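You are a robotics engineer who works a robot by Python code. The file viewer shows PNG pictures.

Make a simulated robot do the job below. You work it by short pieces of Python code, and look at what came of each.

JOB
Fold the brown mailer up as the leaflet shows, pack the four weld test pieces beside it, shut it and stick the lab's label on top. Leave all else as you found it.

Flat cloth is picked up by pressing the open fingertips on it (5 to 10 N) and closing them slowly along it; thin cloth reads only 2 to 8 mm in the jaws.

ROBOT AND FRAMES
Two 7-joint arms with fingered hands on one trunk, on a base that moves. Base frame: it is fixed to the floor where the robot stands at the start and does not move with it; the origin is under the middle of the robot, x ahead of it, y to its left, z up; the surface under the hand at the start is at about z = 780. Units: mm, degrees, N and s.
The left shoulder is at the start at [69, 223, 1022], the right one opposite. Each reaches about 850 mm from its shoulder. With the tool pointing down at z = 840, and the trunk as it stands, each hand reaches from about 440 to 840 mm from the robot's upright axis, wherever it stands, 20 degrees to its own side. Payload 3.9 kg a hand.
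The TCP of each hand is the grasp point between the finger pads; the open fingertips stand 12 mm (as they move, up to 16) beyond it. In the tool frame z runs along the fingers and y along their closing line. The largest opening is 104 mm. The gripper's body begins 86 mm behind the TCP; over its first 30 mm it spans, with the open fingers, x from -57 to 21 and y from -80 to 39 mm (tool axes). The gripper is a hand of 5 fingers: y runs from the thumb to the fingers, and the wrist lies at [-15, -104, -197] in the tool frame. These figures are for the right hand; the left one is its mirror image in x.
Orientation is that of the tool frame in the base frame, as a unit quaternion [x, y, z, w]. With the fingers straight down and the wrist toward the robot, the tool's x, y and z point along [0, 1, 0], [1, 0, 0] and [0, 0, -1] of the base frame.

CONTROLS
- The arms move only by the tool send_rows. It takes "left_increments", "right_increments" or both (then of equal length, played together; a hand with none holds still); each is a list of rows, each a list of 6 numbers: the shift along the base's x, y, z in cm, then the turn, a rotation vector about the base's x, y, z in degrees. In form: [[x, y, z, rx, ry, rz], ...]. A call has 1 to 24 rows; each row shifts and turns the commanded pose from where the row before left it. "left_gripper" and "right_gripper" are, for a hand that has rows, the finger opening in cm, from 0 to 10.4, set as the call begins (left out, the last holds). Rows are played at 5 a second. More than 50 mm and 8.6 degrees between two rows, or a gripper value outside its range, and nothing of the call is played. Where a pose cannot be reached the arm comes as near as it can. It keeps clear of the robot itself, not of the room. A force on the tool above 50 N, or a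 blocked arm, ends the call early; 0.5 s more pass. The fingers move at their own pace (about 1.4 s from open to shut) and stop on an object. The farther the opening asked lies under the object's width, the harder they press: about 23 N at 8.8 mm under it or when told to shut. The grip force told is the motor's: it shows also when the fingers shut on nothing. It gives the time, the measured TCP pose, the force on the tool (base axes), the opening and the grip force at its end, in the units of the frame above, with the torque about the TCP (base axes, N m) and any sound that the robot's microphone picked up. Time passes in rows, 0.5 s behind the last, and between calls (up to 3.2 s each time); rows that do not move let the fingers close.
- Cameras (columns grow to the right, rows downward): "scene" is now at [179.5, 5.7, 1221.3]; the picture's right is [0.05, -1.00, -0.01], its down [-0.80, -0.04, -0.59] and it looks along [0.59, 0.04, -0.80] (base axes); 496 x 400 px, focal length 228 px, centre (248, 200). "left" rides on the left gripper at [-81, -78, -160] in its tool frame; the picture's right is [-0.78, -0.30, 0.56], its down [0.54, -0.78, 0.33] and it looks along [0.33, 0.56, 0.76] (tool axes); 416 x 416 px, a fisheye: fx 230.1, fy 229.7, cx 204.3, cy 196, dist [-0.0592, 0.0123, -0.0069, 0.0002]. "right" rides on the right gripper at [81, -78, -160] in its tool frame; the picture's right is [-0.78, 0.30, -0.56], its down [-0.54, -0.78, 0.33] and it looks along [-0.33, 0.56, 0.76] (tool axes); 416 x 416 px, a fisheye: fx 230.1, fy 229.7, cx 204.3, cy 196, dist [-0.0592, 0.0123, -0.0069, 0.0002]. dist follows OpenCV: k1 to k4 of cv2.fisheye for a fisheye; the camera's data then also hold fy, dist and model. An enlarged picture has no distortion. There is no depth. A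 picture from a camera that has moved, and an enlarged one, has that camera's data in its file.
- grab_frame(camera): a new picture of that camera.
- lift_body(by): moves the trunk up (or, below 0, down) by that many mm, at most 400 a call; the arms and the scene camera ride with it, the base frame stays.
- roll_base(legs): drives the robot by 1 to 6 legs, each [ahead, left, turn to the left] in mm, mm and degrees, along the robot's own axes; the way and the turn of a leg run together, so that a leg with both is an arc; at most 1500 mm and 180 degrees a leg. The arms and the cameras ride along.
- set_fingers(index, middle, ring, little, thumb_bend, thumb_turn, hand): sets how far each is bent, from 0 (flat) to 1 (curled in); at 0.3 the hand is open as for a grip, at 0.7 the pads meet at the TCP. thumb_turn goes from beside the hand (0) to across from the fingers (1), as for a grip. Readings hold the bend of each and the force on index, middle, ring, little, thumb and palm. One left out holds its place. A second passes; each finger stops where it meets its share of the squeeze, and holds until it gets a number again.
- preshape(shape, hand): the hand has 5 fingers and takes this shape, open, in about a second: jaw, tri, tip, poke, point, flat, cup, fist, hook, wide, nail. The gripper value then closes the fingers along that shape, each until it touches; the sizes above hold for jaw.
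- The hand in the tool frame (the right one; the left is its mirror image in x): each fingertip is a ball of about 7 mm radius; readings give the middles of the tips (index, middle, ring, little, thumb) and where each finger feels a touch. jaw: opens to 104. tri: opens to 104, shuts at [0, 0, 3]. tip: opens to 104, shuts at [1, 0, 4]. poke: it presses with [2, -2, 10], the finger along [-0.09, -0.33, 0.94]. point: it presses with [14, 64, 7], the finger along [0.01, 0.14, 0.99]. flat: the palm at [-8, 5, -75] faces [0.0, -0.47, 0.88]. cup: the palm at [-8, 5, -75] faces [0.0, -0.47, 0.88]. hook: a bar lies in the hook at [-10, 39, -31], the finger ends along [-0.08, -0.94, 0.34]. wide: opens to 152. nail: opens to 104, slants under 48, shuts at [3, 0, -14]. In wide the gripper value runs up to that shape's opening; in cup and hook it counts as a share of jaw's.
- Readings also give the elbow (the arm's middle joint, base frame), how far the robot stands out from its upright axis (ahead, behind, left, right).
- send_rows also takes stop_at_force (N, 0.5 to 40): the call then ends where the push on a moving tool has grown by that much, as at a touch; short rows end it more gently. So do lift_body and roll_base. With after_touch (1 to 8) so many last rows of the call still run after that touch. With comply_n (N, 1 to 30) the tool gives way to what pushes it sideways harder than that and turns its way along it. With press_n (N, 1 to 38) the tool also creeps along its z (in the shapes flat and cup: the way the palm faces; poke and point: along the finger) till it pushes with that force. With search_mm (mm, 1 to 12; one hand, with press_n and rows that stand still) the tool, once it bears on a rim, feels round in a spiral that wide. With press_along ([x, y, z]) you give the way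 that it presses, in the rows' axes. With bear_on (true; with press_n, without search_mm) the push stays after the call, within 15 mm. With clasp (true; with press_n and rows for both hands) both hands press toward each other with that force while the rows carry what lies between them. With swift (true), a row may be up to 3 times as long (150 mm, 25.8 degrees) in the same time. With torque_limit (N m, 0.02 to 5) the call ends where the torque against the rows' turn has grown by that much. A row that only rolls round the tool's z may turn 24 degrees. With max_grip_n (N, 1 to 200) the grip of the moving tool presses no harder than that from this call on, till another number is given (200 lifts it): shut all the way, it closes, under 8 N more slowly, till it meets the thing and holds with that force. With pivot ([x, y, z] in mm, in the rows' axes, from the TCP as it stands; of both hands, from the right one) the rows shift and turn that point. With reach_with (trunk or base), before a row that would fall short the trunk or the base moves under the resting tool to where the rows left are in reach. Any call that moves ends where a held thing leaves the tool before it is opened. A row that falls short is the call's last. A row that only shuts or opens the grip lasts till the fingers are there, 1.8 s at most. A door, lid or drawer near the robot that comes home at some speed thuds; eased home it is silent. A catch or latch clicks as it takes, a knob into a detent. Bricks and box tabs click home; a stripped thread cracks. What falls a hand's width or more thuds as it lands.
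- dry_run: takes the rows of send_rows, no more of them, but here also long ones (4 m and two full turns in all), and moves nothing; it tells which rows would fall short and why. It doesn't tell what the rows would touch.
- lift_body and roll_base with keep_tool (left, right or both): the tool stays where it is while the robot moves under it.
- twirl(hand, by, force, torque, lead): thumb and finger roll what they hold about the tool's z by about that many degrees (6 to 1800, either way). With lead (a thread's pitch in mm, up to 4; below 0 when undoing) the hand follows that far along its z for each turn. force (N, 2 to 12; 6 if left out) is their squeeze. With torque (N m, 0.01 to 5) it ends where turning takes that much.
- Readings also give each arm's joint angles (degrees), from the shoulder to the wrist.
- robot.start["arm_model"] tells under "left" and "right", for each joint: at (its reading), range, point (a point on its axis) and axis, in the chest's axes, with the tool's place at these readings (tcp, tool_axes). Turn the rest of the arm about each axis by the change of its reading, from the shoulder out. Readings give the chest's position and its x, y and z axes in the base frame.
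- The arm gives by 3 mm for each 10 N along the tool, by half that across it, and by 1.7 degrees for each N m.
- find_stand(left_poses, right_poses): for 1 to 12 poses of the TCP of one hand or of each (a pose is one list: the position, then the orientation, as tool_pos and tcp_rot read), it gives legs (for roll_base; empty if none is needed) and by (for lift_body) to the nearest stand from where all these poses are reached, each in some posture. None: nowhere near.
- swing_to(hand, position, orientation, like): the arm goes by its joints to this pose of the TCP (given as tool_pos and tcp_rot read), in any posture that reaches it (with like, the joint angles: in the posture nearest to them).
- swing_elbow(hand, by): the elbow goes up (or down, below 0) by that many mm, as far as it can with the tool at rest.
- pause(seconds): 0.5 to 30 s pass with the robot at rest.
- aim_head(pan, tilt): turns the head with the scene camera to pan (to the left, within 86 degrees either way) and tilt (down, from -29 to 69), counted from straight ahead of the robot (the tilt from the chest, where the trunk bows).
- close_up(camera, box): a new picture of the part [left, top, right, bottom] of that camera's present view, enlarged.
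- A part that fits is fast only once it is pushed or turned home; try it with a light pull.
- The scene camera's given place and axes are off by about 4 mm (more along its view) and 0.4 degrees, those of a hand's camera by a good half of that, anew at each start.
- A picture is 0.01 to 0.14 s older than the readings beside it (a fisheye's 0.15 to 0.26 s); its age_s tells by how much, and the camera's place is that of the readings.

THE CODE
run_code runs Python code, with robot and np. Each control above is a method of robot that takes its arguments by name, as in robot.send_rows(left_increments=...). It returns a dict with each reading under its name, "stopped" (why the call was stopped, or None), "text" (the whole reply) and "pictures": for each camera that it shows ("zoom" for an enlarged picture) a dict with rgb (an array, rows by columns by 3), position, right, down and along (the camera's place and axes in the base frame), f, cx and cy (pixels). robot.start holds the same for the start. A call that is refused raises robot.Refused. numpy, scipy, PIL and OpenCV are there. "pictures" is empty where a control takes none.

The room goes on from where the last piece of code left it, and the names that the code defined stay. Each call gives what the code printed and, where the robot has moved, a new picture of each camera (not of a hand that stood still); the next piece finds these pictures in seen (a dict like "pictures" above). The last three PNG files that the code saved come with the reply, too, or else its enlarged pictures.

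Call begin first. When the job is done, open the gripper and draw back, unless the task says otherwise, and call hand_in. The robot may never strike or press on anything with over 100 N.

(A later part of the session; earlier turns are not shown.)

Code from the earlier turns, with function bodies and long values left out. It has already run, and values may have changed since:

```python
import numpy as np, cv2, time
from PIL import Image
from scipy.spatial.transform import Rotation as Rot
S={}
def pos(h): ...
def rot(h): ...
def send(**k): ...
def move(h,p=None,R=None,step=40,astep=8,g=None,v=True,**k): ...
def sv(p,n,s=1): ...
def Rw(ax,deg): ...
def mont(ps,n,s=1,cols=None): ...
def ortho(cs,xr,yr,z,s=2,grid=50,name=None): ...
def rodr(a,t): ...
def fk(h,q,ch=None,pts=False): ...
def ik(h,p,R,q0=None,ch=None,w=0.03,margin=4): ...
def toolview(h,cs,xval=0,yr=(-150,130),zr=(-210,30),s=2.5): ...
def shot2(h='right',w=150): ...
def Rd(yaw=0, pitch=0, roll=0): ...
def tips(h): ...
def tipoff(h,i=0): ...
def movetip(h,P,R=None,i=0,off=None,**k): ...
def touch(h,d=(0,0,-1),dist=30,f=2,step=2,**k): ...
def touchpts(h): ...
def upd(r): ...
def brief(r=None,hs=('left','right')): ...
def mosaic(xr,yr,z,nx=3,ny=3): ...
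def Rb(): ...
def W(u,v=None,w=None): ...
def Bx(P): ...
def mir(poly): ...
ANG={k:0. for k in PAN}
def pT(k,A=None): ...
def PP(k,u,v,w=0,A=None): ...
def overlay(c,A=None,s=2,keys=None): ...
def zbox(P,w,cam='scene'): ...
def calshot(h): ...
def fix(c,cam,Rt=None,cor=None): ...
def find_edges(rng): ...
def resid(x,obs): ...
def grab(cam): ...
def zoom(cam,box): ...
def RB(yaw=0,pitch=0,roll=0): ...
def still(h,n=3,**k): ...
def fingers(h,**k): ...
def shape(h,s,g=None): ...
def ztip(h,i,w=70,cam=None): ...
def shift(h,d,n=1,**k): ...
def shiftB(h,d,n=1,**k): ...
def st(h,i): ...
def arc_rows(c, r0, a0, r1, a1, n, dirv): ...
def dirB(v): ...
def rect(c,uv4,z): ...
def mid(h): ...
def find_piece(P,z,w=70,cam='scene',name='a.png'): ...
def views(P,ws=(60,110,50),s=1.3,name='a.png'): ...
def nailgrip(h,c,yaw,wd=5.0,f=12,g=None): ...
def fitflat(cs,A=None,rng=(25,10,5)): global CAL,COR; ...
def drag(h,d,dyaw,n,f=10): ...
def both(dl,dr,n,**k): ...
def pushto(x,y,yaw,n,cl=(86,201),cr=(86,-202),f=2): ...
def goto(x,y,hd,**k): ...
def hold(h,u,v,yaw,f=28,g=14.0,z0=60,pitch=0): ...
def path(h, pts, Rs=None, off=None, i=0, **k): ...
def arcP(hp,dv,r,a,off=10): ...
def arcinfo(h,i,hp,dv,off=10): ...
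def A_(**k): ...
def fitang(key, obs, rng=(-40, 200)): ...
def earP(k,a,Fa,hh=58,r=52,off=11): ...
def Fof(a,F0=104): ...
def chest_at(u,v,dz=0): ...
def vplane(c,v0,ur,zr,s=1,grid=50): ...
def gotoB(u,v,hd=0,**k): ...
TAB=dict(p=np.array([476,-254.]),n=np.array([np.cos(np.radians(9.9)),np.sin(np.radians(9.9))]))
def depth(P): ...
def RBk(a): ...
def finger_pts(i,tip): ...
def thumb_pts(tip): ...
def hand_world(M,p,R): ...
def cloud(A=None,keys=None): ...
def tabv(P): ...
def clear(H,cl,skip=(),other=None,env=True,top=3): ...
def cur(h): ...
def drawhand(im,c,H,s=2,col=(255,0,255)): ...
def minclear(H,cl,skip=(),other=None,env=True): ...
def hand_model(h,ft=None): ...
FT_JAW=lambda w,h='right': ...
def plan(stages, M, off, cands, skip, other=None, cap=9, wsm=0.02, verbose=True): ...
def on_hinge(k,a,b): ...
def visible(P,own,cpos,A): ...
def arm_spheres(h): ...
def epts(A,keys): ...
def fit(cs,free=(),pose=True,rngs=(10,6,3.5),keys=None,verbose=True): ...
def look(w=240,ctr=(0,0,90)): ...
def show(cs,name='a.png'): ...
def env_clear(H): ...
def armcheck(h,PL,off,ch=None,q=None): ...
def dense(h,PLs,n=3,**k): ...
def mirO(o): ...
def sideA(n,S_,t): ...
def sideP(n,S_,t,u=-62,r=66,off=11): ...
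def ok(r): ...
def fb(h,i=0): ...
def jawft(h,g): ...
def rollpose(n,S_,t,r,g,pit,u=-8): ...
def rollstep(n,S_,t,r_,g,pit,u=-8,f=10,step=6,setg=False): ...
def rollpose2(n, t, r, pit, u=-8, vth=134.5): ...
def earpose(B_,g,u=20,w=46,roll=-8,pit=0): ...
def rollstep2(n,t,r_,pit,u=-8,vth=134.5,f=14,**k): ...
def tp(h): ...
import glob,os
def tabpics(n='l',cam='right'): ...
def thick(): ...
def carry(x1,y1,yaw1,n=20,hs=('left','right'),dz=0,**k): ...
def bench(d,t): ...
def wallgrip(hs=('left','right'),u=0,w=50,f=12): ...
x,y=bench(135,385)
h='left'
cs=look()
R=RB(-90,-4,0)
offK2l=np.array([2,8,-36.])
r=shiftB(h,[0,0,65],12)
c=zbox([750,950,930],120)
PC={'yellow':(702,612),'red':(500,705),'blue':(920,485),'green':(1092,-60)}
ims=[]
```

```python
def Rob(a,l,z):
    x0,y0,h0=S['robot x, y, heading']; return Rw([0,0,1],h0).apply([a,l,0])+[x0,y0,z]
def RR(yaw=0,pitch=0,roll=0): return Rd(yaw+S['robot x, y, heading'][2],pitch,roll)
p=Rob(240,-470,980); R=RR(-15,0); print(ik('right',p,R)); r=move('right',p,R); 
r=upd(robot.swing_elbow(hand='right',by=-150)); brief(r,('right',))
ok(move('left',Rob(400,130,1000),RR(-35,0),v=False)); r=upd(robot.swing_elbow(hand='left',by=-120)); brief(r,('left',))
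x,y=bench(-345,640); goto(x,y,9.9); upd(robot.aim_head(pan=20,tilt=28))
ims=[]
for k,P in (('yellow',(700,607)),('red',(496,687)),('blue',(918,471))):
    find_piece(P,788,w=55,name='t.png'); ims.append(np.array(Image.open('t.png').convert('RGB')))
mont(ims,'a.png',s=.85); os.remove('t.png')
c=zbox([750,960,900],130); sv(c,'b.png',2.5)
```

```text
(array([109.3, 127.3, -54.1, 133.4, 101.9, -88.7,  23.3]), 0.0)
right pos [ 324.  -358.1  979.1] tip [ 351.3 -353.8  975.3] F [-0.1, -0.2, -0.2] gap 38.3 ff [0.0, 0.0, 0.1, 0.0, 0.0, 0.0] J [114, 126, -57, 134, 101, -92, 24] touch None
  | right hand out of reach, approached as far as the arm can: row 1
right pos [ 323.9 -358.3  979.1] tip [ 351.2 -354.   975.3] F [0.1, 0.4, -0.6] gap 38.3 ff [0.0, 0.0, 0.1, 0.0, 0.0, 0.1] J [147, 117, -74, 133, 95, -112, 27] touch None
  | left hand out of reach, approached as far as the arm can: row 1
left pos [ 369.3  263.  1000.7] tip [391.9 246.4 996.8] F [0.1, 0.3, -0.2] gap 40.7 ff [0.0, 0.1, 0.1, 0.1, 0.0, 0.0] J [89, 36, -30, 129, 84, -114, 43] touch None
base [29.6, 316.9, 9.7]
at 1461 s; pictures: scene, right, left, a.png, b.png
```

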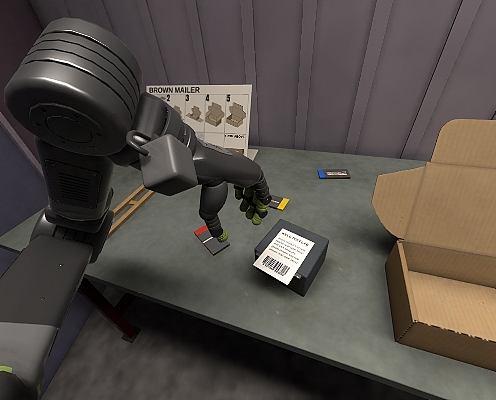

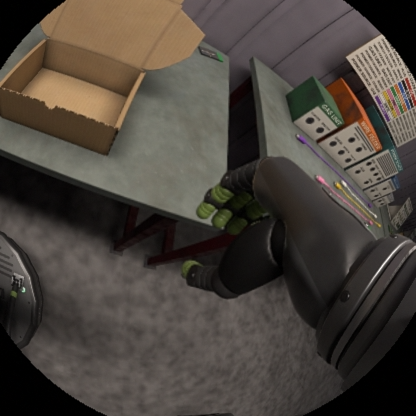

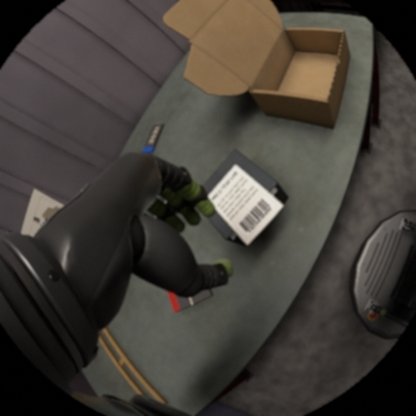

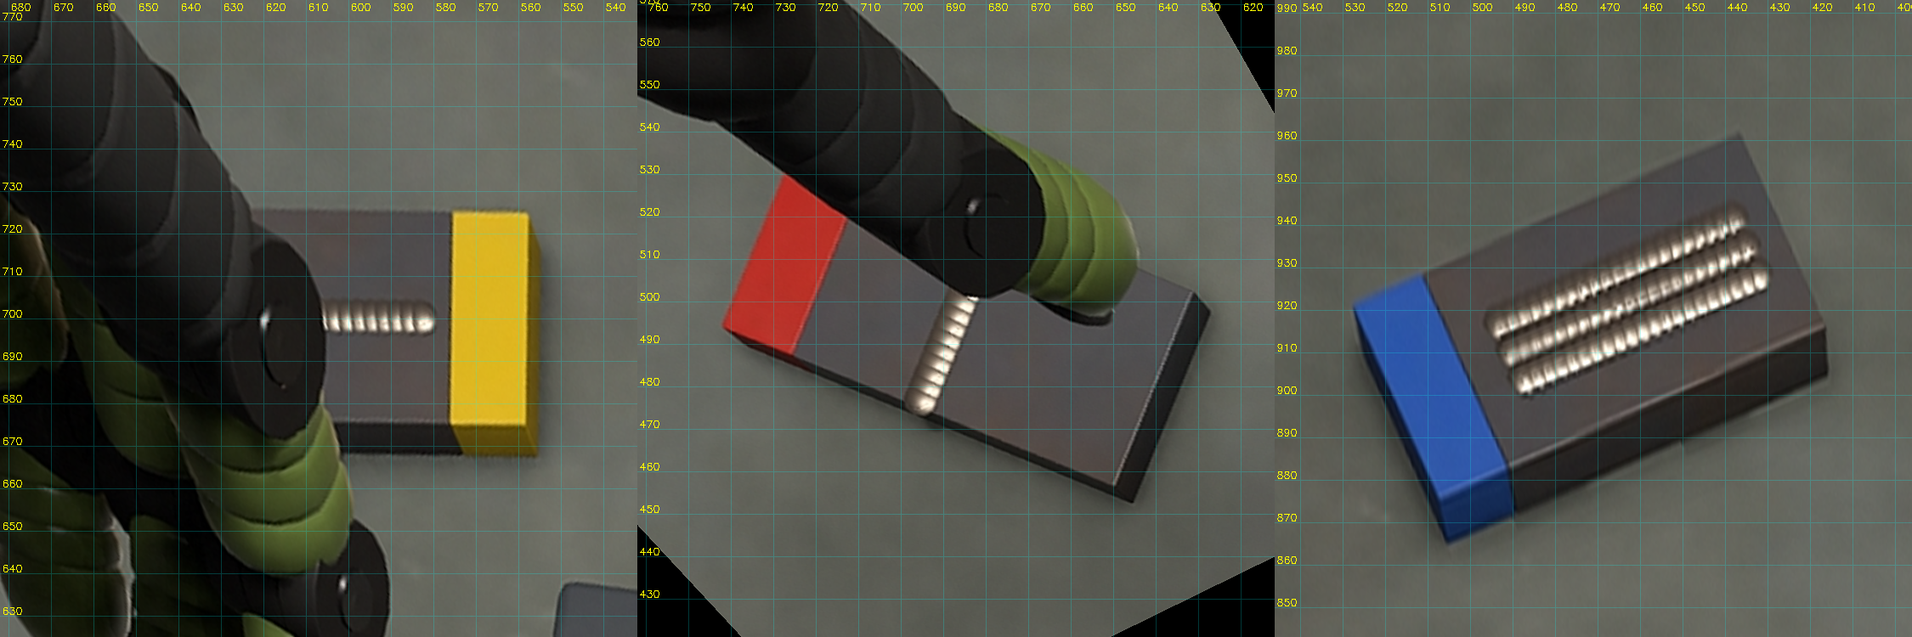

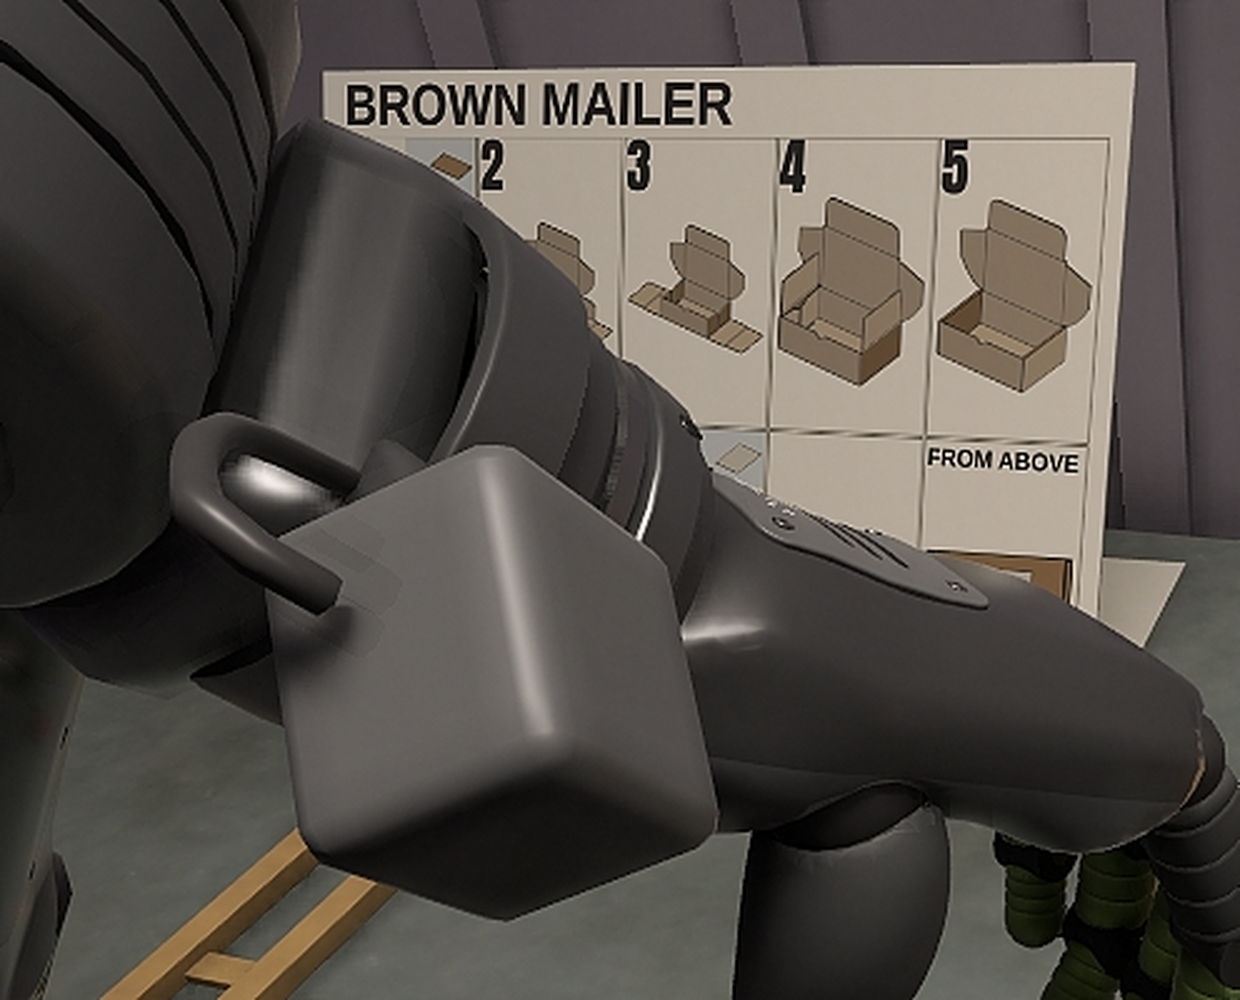

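```python
h='left'; shape(h,'nail',5.7); print(np.array(S['left_fingertips']), mid(h))
c=(700,607.5); yw=-0.7
ok(movetip(h,[c[0],c[1],930],Rd(yw),off=mid(h),v=False)); ok(movetip(h,[c[0],c[1],812],Rd(yw),off=mid(h),v=False,step=20))
a=[zbox([c[0],c[1],795],60),zbox([c[0],c[1],795],110,'left')]; mont(a,'a.png',s=1.6); brief(None,(h,))
```

```text
[[  0.3  34.9  -7. ]
 [  8.5  -4.  -46.5]
 [ 25.1  -6.4 -54.9]
 [ 35.4  -8.2 -61.5]
 [  0.2 -36.3  -9.1]] [ 0.25 -0.7  -8.05]
left pos [700.4 608.4 804.2] tip [735.3 608.4 811.3] F [0.5, -0.2, -0.2] gap 56.9 ff [0.1, 0.0, 0.0, 0.0, 0.0, 0.0] J [82, 27, -56, 71, 49, -72, 24] touch None
at 1468 s; pictures: scene, left, a.png
```

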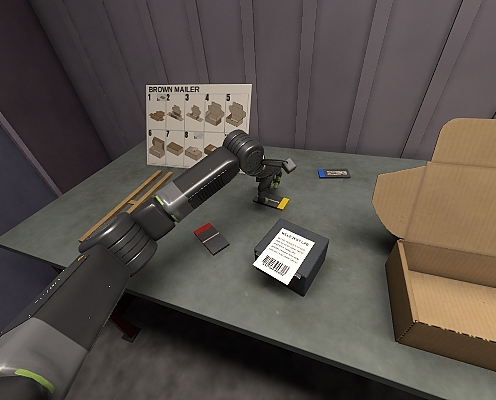

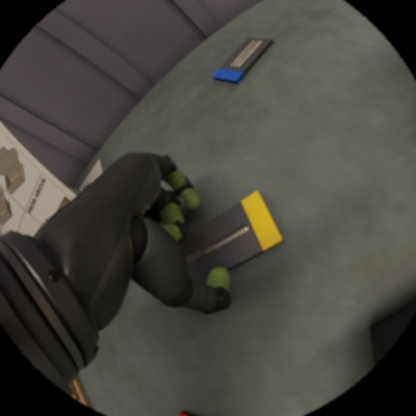

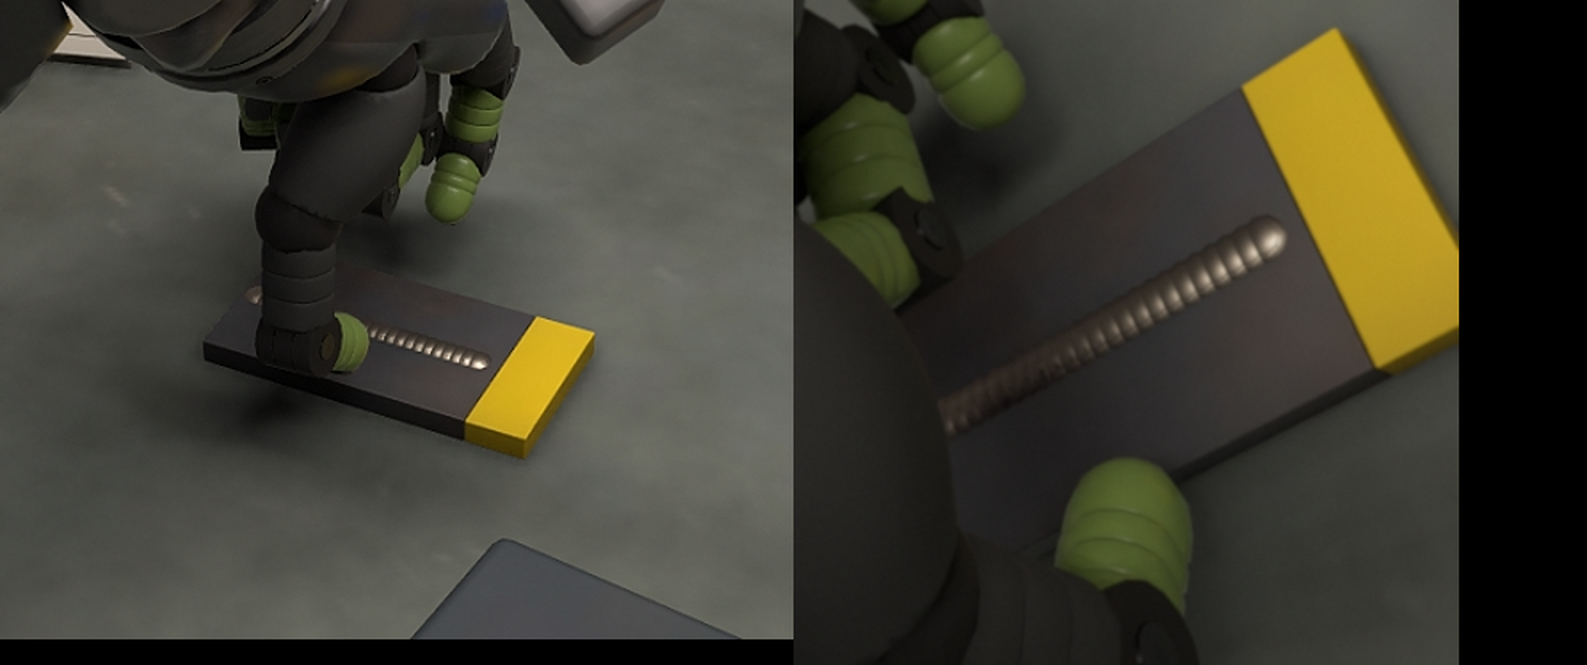

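```python
cL=zbox([c[0],c[1],790],150,'left'); o=ortho(cL,(c[0]-75,c[0]+75),(c[1]-75,c[1]+75),788,4,10,'b.png')
def lifttest(h):
    r=shift(h,[0,0,8],4); brief(r,()); r=upd(robot.pause(seconds=1.0)); print('lift',S[h+'_mean force'],S[h+'_finger forces'],S[h+'_finger_gap'],S[h+'_ft_torque'])
    r=send(**{h+'_increments':[[0,0,.5,0,0,0],[0,0,-.5,0,0,0],[.6,0,0,0,0,0],[-.6,0,0,0,0,0],[0,.6,0,0,0,0],[0,-.6,0,0,0,0],[0.]*6]}); brief(r,())
    r=upd(robot.pause(seconds=1.5)); print('shake',S[h+'_mean force'],S[h+'_finger forces'],S[h+'_finger_gap'],S[h+'_ft_torque'])
nailgrip(h,c,yw,f=20,g=3.0); lifttest(h)
a=[zbox([c[0],c[1],795],45),zbox([c[0],c[1],795],130,'left')]; mont(a,'a.png',s=1.6)
```

```text
left pos [701.5 609.4 774.6] tip [730.8 608.5 786.9] F [0.8, 1.0, 4.6] gap 44.6 ff [19.0, 0.0, 0.0, 0.0, 17.9, 0.0] J [80, 27, -56, 70, 48, -69, 24] touch [array([726.7, 608.1, 785.7]), None, None, None, array([676.7, 611. , 786.2])]
[[730.8 608.5 786.9]
 [671.  609.8 787.3]]
lift [0.17, 0.22, -0.27] [15.3, 0.1, 0.0, 0.0, 15.0, 0.1] 50.4 [0.0, 0.01, -0.02]
shake [-0.31, 0.06, -3.2] [15.7, 0.1, 0.0, 0.0, 15.4, 0.1] 50.4 [-0.02, -0.02, -0.02]
at 1483 s; pictures: scene, left, b.png, a.png
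```

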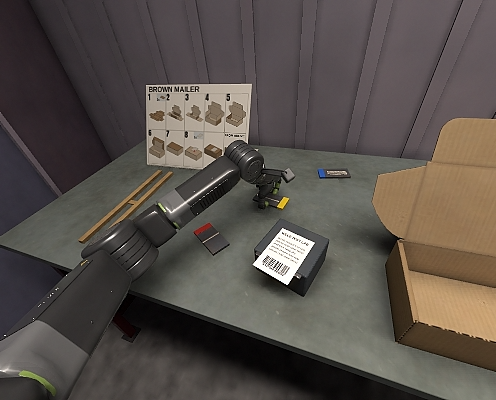

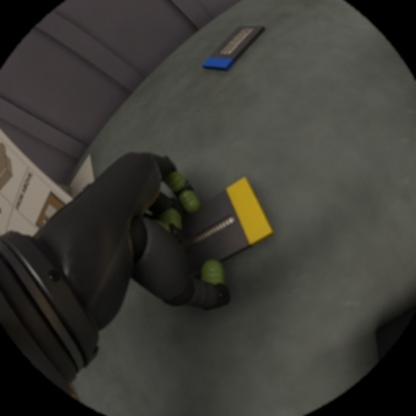

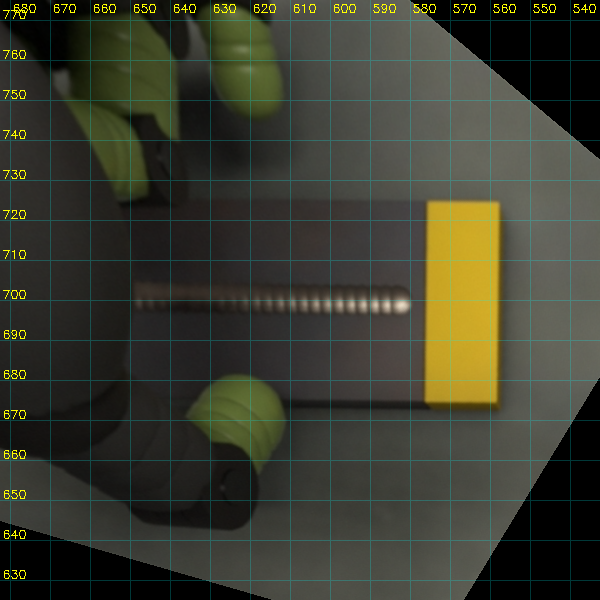

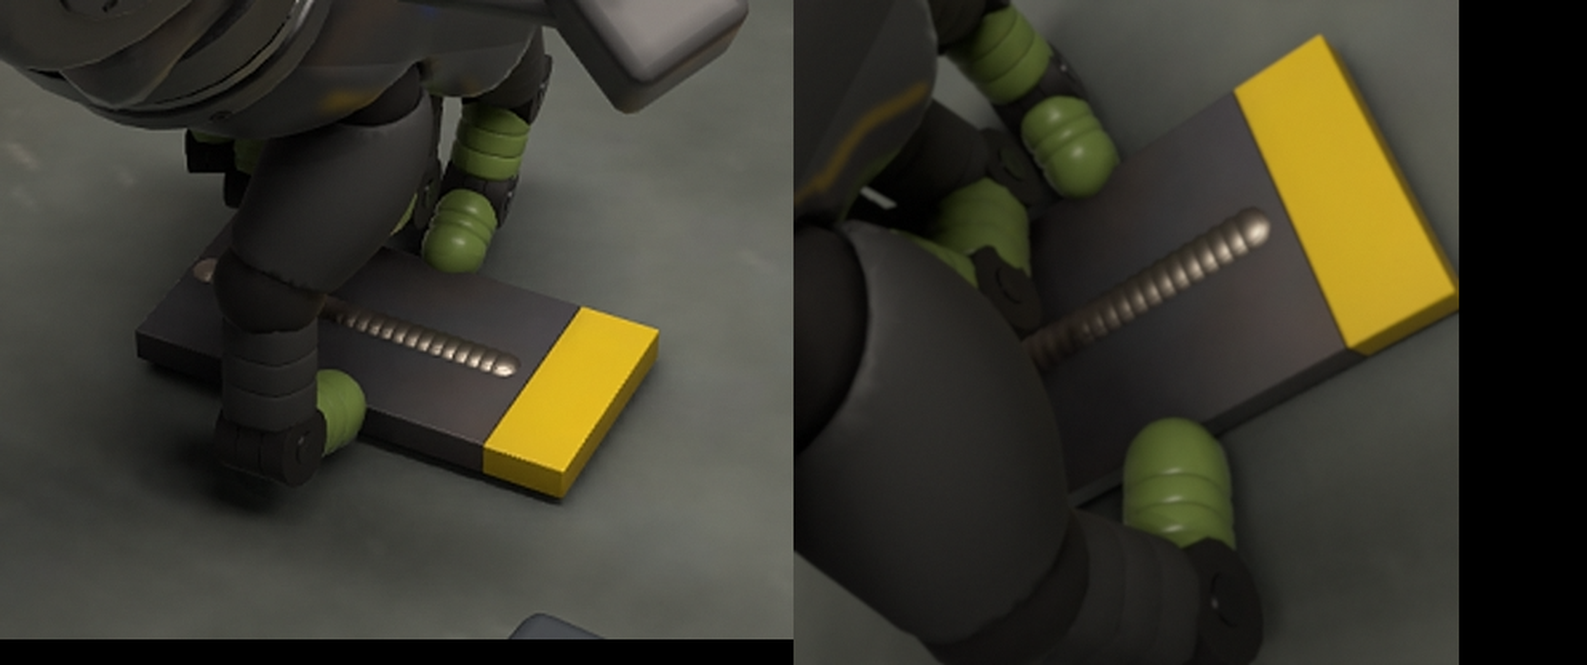

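```python
def route(h,wps,step=16,astep=4,check=True,go=True,**k):
    off=mid(h); M=hand_model(h); cl=cloud(); P0=pos(h)+rot(h).apply(off); R0=rot(h); q=None; oth=cur('left' if h=='right' else 'right')
    if check:
        for P,R in wps:
            rv=(R*R0.inv()).as_rotvec(); cs_=[]
            for t in (.33,.66,1):
                Pt=P0+(np.array(P)-P0)*t; Rt=Rot.from_rotvec(rv*t)*R0; cs_+=clear(hand_world(M,Pt-Rt.apply(off),Rt),cl,other=oth,top=2)
            q,e=ik(h,np.array(P)-R.apply(off),R,q); print(np.round(P),sorted(cs_,key=lambda x:x[1])[:3],q.round(),e); P0,R0=np.array(P,float),R
    if go:
        for P,R in wps:
            r=ok(movetip(h,P,R,off=off,step=step,astep=astep,v=False,**k))
        print(S[h+'_finger forces'],S[h+'_finger_gap'],S[h+'_force'])
fit([zbox(W(0,0,90),200)],['B','L'],rngs=(10,6,3.5)) if False else None
upd(robot.aim_head(pan=-15,tilt=28)); cs=[zbox(W(0,0,90),240),grab('right')]; fit(cs,[],rngs=(15,8)); fit(cs,['B','L'])
wps=[([700,607,900],Rd(0)),(W(10,210,112),RB(-75)),(W(16,-42,108),RB(-90)),(W(16,-42,20),RB(-90))]
route(h,wps,go=False)
```

```text
n 229 med 0.71 {'x': 549.7, 'y': 151.7, 'yaw': 10.5, 'z': 783.3} {}
n 222 med 0.42 {'x': 549.6, 'y': 151.8, 'yaw': 10.5, 'z': 783.3} {'B': 87.5, 'L': -20.1}
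[700 607 900] [('t3-table', 39.6), ('t3-table', 75.1), ('flange-disp', 80.9)] [ 90.  25. -53.  69.  52. -80.  23.] 0.0
[521. 360. 895.] [('t3-disp', 3.4), ('t3-disp', 4.2), ('t2-disp', 31.0)] [ 84.  17. -54.  99.  76. -84.  -3.] 0.0
[573. 113. 891.] [('t2-disp', 66.3), ('t3-table', 103.1), ('t3-table', 104.5)] [110. -19. -90.  48. 112. -58. -26.] 13.3
[573. 113. 803.] [('i1-Ir', 8.8), ('i1-Ir', 8.9), ('i2-Ir', 9.8)] [ 98. -19. -90.  49. 102. -53. -27.] 12.4
at 1485 s; pictures: scene, 1929_zoom.png
```

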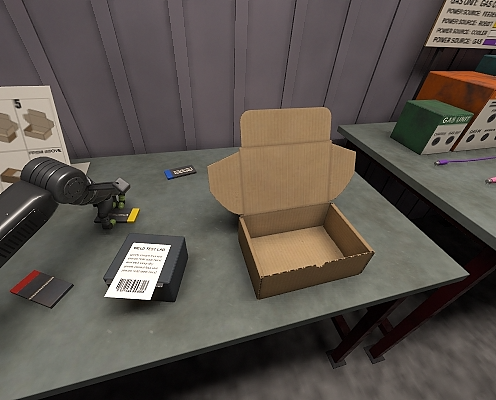

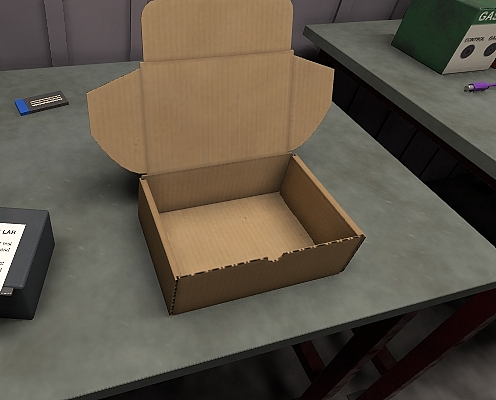

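```python
x,y=bench(-345,515); goto(x,y,9.9,keep_tool='left'); print(S['left_finger forces'],S['left_force'],tips('left')[0], S['right_elbow'],S['stands out'])
cs=[zbox(W(0,0,90),240),grab('right')]; fit(cs,[],rngs=(15,8)); fit(cs,['B','L'])
wps=[([700,607,910],Rd(0)),(W(10,210,125),RB(-75)),(W(16,-42,108),RB(-90)),(W(16,-42,20),RB(-90))]
route(h,wps,go=False)
```

```text
base [46.2, 197.5, 9.8]
[16.0, 0.0, 0.0, 0.0, 15.7, 0.0] [0.9, 0.2, -3.5] [729.29435663 609.03251243 791.2569881 ] [116.0, -324.5, 924.6] [778.0, 433.0, 482.0, 589.0]
n 199 med 0.82 {'x': 549.0, 'y': 152.4, 'yaw': 10.3, 'z': 783.3} {}
n 197 med 0.51 {'x': 548.7, 'y': 152.3, 'yaw': 10.2, 'z': 783.3} {'B': 87.4, 'L': -20.6}
[700 607 910] [('t3-table', 42.5), ('t3-table', 81.6), ('flange-disp', 83.5)] [ 90.  35. -48.  63.  59. -78.   8.] 0.0
[521. 361. 908.] [('t3-disp', 15.9), ('t3-disp', 16.2), ('t2-disp', 38.9)] [ 81.  35. -46. 104.  88. -87. -13.] 0.0
[572. 114. 891.] [('t2-disp', 68.6), ('t3-table', 103.1), ('t3-table', 108.9)] [ 90.  -4. -59.  72.  80. -80. -21.] 0.0
[572. 114. 803.] [('i1-Ir', 8.8), ('i1-Ir', 8.9), ('i2-Ir', 9.8)] [ 81.  -2. -64.  73.  75. -74. -24.] 0.0
at 1488 s; pictures: scene, right, 1934_zoom.png
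```

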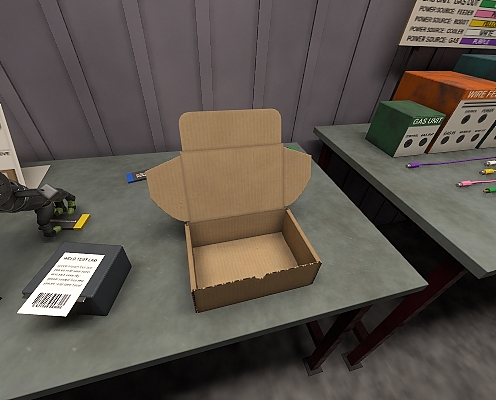

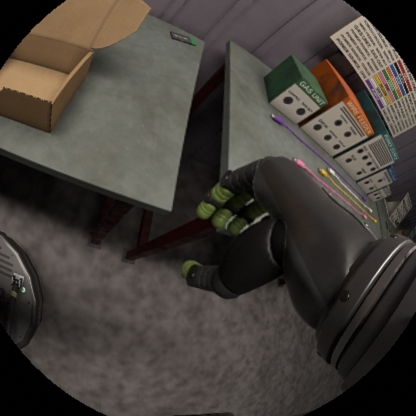

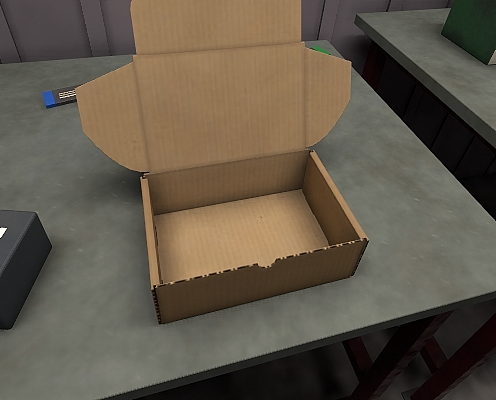

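```python
route(h,wps[:3],check=False)
a=[zbox(W(16,-42,80),130),grab('left')]; mont(a,'a.png',s=1.6)
```

```text
[13.6, 0.0, 0.1, 0.0, 13.9, 0.0] 50.6 [0.4, 0.2, -3.0]
at 1498 s; pictures: scene, left, a.png
```

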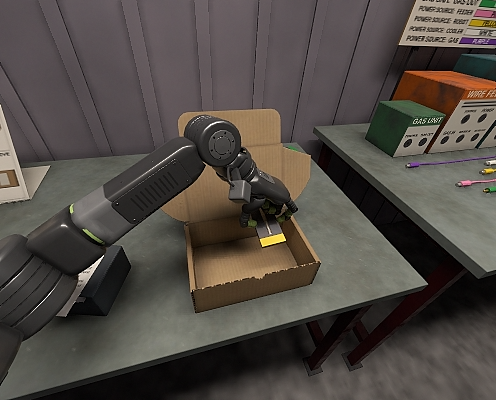

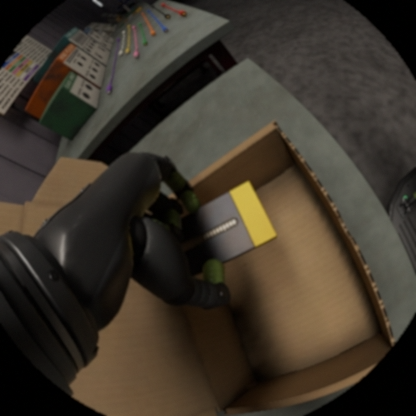

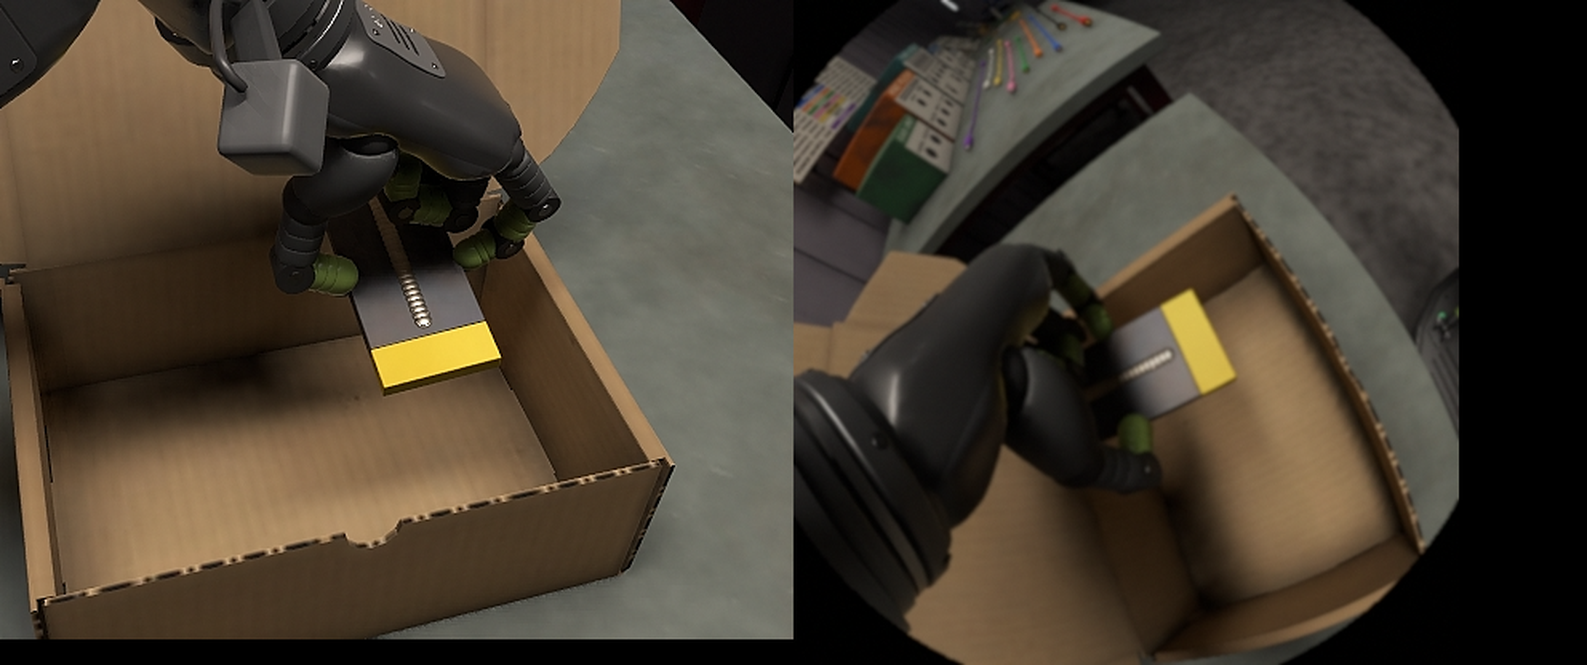

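```python
def setdown(h,P,R,w0):
    off=mid(h)
    r=movetip(h,np.array(P)+[0,0,w0],R,off=off,step=10,v=False,stop_at_force=3); ok(r)
    r=touch(h,dist=26,f=3,step=1); print('down',Bx(pos(h)+rot(h).apply(mid(h))).round(1),S[h+'_force'],r.get('stopped') is not None)
    r=still(h,4,**{h+'_gripper':5.9},max_grip_n=200); brief(r,()); print(S[h+'_finger forces'],S[h+'_finger_gap'],S[h+'_force'])
    r=shift(h,[0,0,24],6); brief(r,()); r=shift(h,[0,0,95],5); brief(r,())
setdown(h,W(16,-42,0),RB(-90),20)
a=[zbox(W(16,-42,20),110),zbox(W(16,-42,0),130,'left')]; mont(a,'a.png',s=1.6)
```

```text
down [ 14.2 -40.1  12.7] [-0.6, 0.3, -1.5] True
[3.7, 0.1, 0.0, 0.0, 0.1, 0.1] 58.7 [0.5, 1.8, 4.1]
at 1509 s; pictures: scene, left, a.png
```

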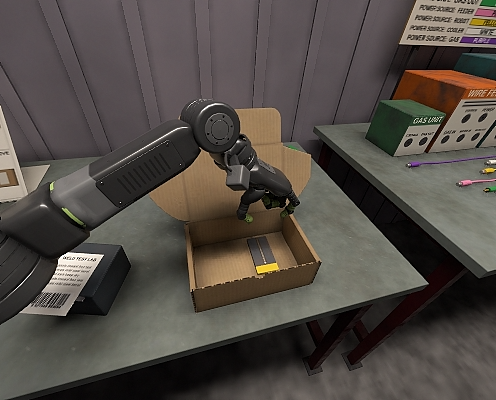

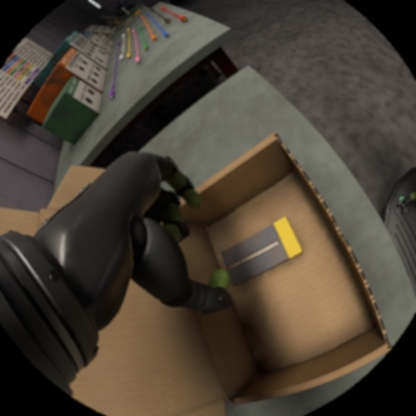

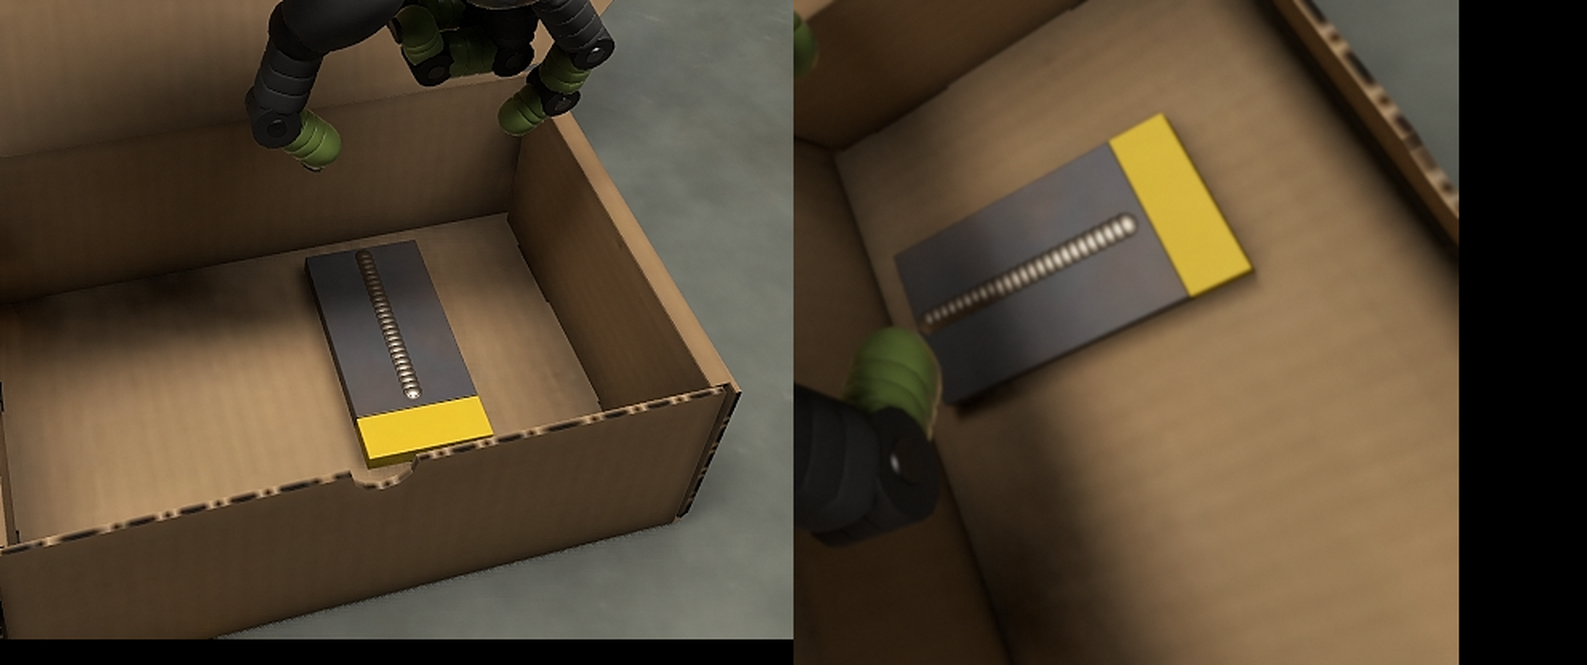

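```python
c=(498,686.5); yw=-22.6
wps=[(W(0,150,150),RB(-75)),([500,600,950],Rd(-35)),([c[0],c[1],930],Rd(yw)),([c[0],c[1],830],Rd(yw))]
still(h,3,left_gripper=5.7); route(h,wps,step=35,astep=8)
cL=zbox([c[0],c[1],790],150,'left'); o=ortho(cL,(c[0]-75,c[0]+75),(c[1]-75,c[1]+75),788,5,10,'b.png')
upd(robot.aim_head(pan=30,tilt=30)); sv(zbox([c[0],c[1],800],110),'a.png',1.6)
```

```text
[522. 300. 933.] [('t3-disp', 67.7), ('t2-disp', 115.8), ('t3-table', 129.9)] [ 96.  31. -62. 103.  93. -78.  -4.] 0.0
[500 600 950] [('t3-disp', 45.9), ('t3-disp', 51.4), ('i3-disp', 57.9)] [ 93.  69. -55.  99. 100. -80. -14.] 0.0
[498. 686. 930.] [('i3-disp', 59.6), ('i2-disp', 71.1), ('i2-disp', 91.5)] [ 90.  75. -56.  92.  98. -76. -16.] 0.0
[498. 686. 830.] [('t3-table', 41.6), ('i1-disp', 69.1), ('i1-disp', 69.8)] [ 79.  78. -62.  96.  97. -60. -19.] 0.0
[0.0, 0.1, 0.0, 0.0, 0.0, 0.0] 57.0 [0.3, 0.3, -0.3]
at 1518 s; pictures: scene, left, b.png, a.png
```

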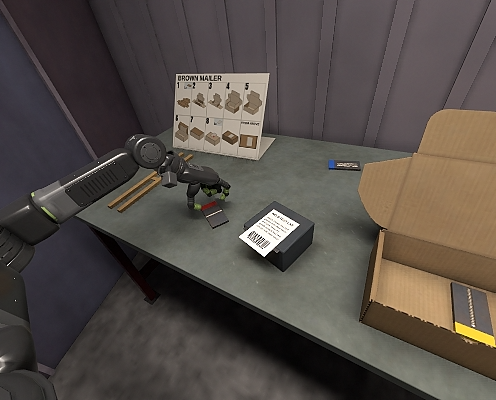

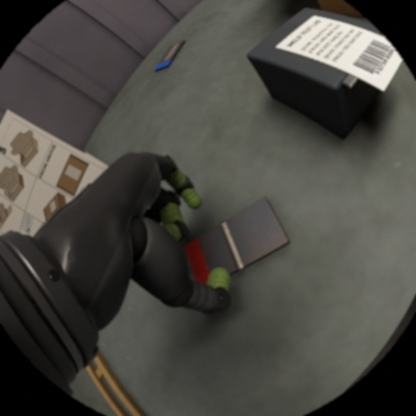

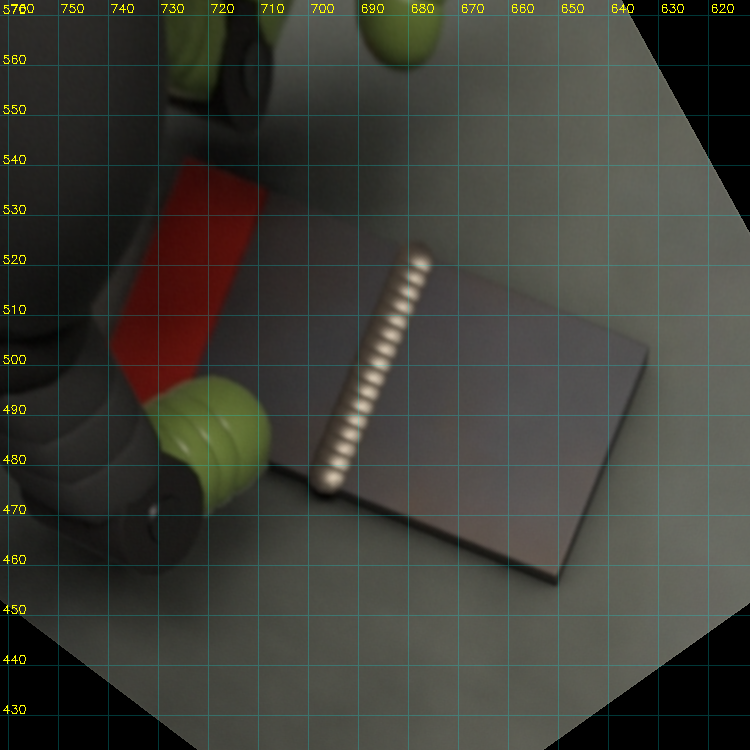

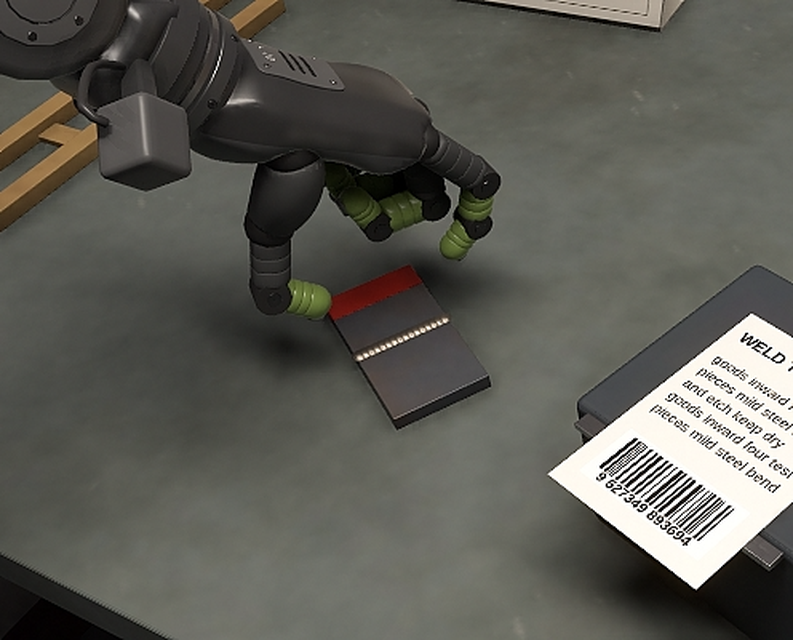

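```python
c=(499.7,687.5); yw=-22.2
nailgrip(h,c,yw,f=20,g=3.0); lifttest(h)
a=[zbox([c[0],c[1],795],45),zbox([c[0],c[1],795],130,'left')]; mont(a,'a.png',s=1.6)
```

```text
left pos [500.8 687.3 774.5] tip [527.2 675.3 787.1] F [-2.7, 0.2, 5.0] gap 50.2 ff [18.0, 0.0, 0.0, 0.1, 19.6, 0.0] J [72, 77, -62, 95, 95, -53, -20] touch [array([523. , 676.1, 784.9]), None, None, None, array([477.7, 696.4, 786.5])]
[[527.2 675.3 787.1]
 [472.8 698.7 787.4]]
lift [0.01, 0.15, -0.46] [15.4, 0.0, 0.1, 0.0, 14.9, 0.0] 50.6 [0.07, 0.03, 0.0]
shake [0.01, 0.06, -3.35] [15.4, 0.0, 0.1, 0.1, 14.5, 0.0] 50.6 [-0.03, 0.02, 0.02]
at 1533 s; pictures: scene, left, a.png
```

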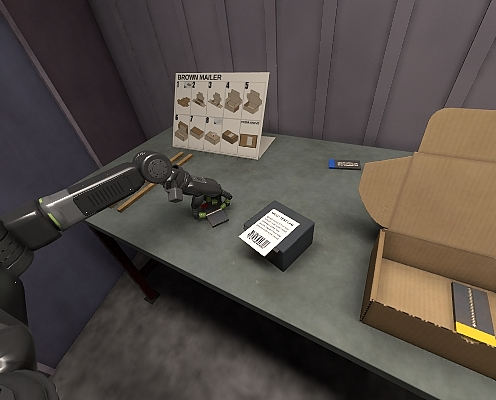

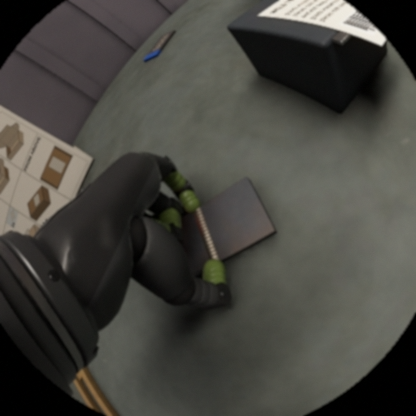

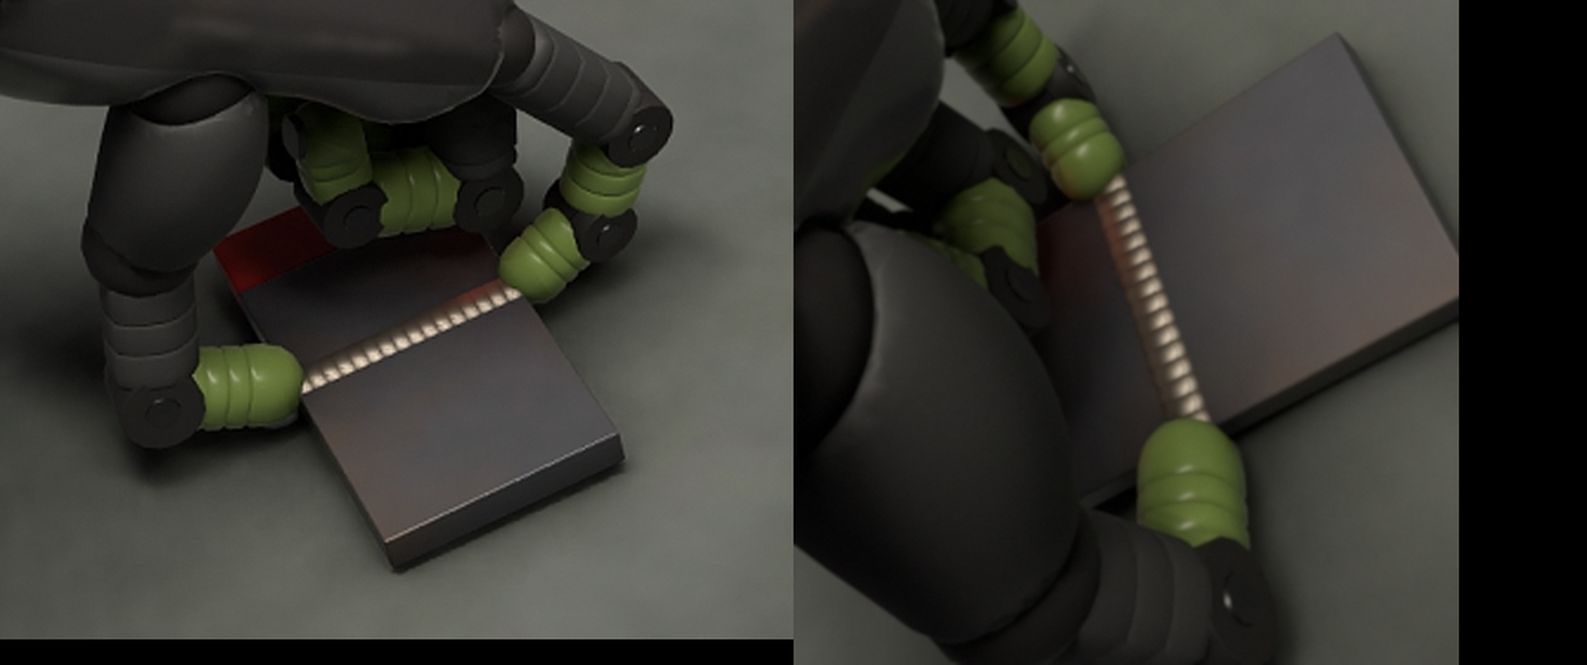

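```python
wps=[([505,687,920],Rd(-25)),([560,520,925],Rd(-45)),(W(10,200,130),RB(-80)),(W(16,38,108),RB(-90))]
route(h,wps+[(W(16,38,9),RB(-90))],go=False); route(h,wps,check=False)
if min(S['left_finger forces'][0],S['left_finger forces'][4])>8:
    setdown(h,W(16,38,0),RB(-90),20)
upd(robot.aim_head(pan=-5,tilt=30)); a=[zbox(W(16,0,20),110),zbox(W(16,0,0),150,'left')]; mont(a,'a.png',s=1.6)
```

```text
[505 687 920] [('t3-table', 46.4), ('i1-disp', 70.3), ('i1-disp', 71.2)] [ 87.  73. -56.  90.  98. -75. -19.] 0.0
[560 520 925] [('i3-disp', 31.3), ('t3-disp', 32.0), ('i2-disp', 39.0)] [ 92.  53. -59.  93.  96. -78. -17.] 0.0
[523. 351. 913.] [('t3-disp', 23.2), ('t3-disp', 24.3), ('t3-disp', 28.1)] [ 92.  38. -62. 101.  98. -77. -18.] 0.0
[558. 193. 891.] [('t2-disp', 52.0), ('t2-disp', 98.2), ('t3-table', 102.8)] [ 94.  12. -69.  83.  93. -74. -21.] 0.0
[558. 193. 792.] [('t3-base', 1.1), ('i3-base', 2.0), ('l1-L', 13.9)] [ 85.  13. -74.  84.  87. -66. -25.] 0.0
[17.1, 0.0, 0.1, 0.1, 17.6, 0.0] 46.5 [-1.2, -0.1, -2.1]
  | stopped in row 3 (left hand): the force on the tool changed by as much as was asked; the commanded pose now lies on the row's line, as far along as the tool got
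left pos [561.  193.7 864.6] tip [564.  165.8 879.2] F [-0.4, 0.4, -0.8] gap 42.1 ff [15.6, 0.1, 0.0, 0.0, 15.7, 0.0] J [92, 13, -68, 85, 91, -74, -21] touch [array([566.7, 169.2, 872.8]), None, None, None, array([559.7, 218.6, 869.4])]
right pos [ 363.3 -222.9  978.8] tip [ 390.6 -218.9  975. ] F [1.0, -0.8, -0.2] gap 38.3 ff [0.0, 0.0, 0.0, 0.0, 0.1, 0.1] J [148, 117, -75, 133, 95, -113, 27] touch None
Traceback (most recent call last):
  File "code179", line 4, in <module>
    setdown(h,W(16,38,0),RB(-90),20)
    ~~~~~~~^^^^^^^^^^^^^^^^^^^^^^^^^
  File "code176", line 3, in setdown
    r=movetip(h,np.array(P)+[0,0,w0],R,off=off,step=10,v=False,stop_at_force=3); ok(r)
                                                                                 ~~^^^
  File "code94", line 5, in ok
    brief(r); raise RuntimeError(r.get('stopped') or bad[0])
              ^^^^^^^^^^^^^^^^^^^^^^^^^^^^^^^^^^^^^^^^^^^^^^
RuntimeError: stopped in row 3 (left hand): the force on the tool changed by as much as was asked; the commanded pose now lies on the row's line, as far along as the tool got
at 1546 s; pictures: scene, left
```

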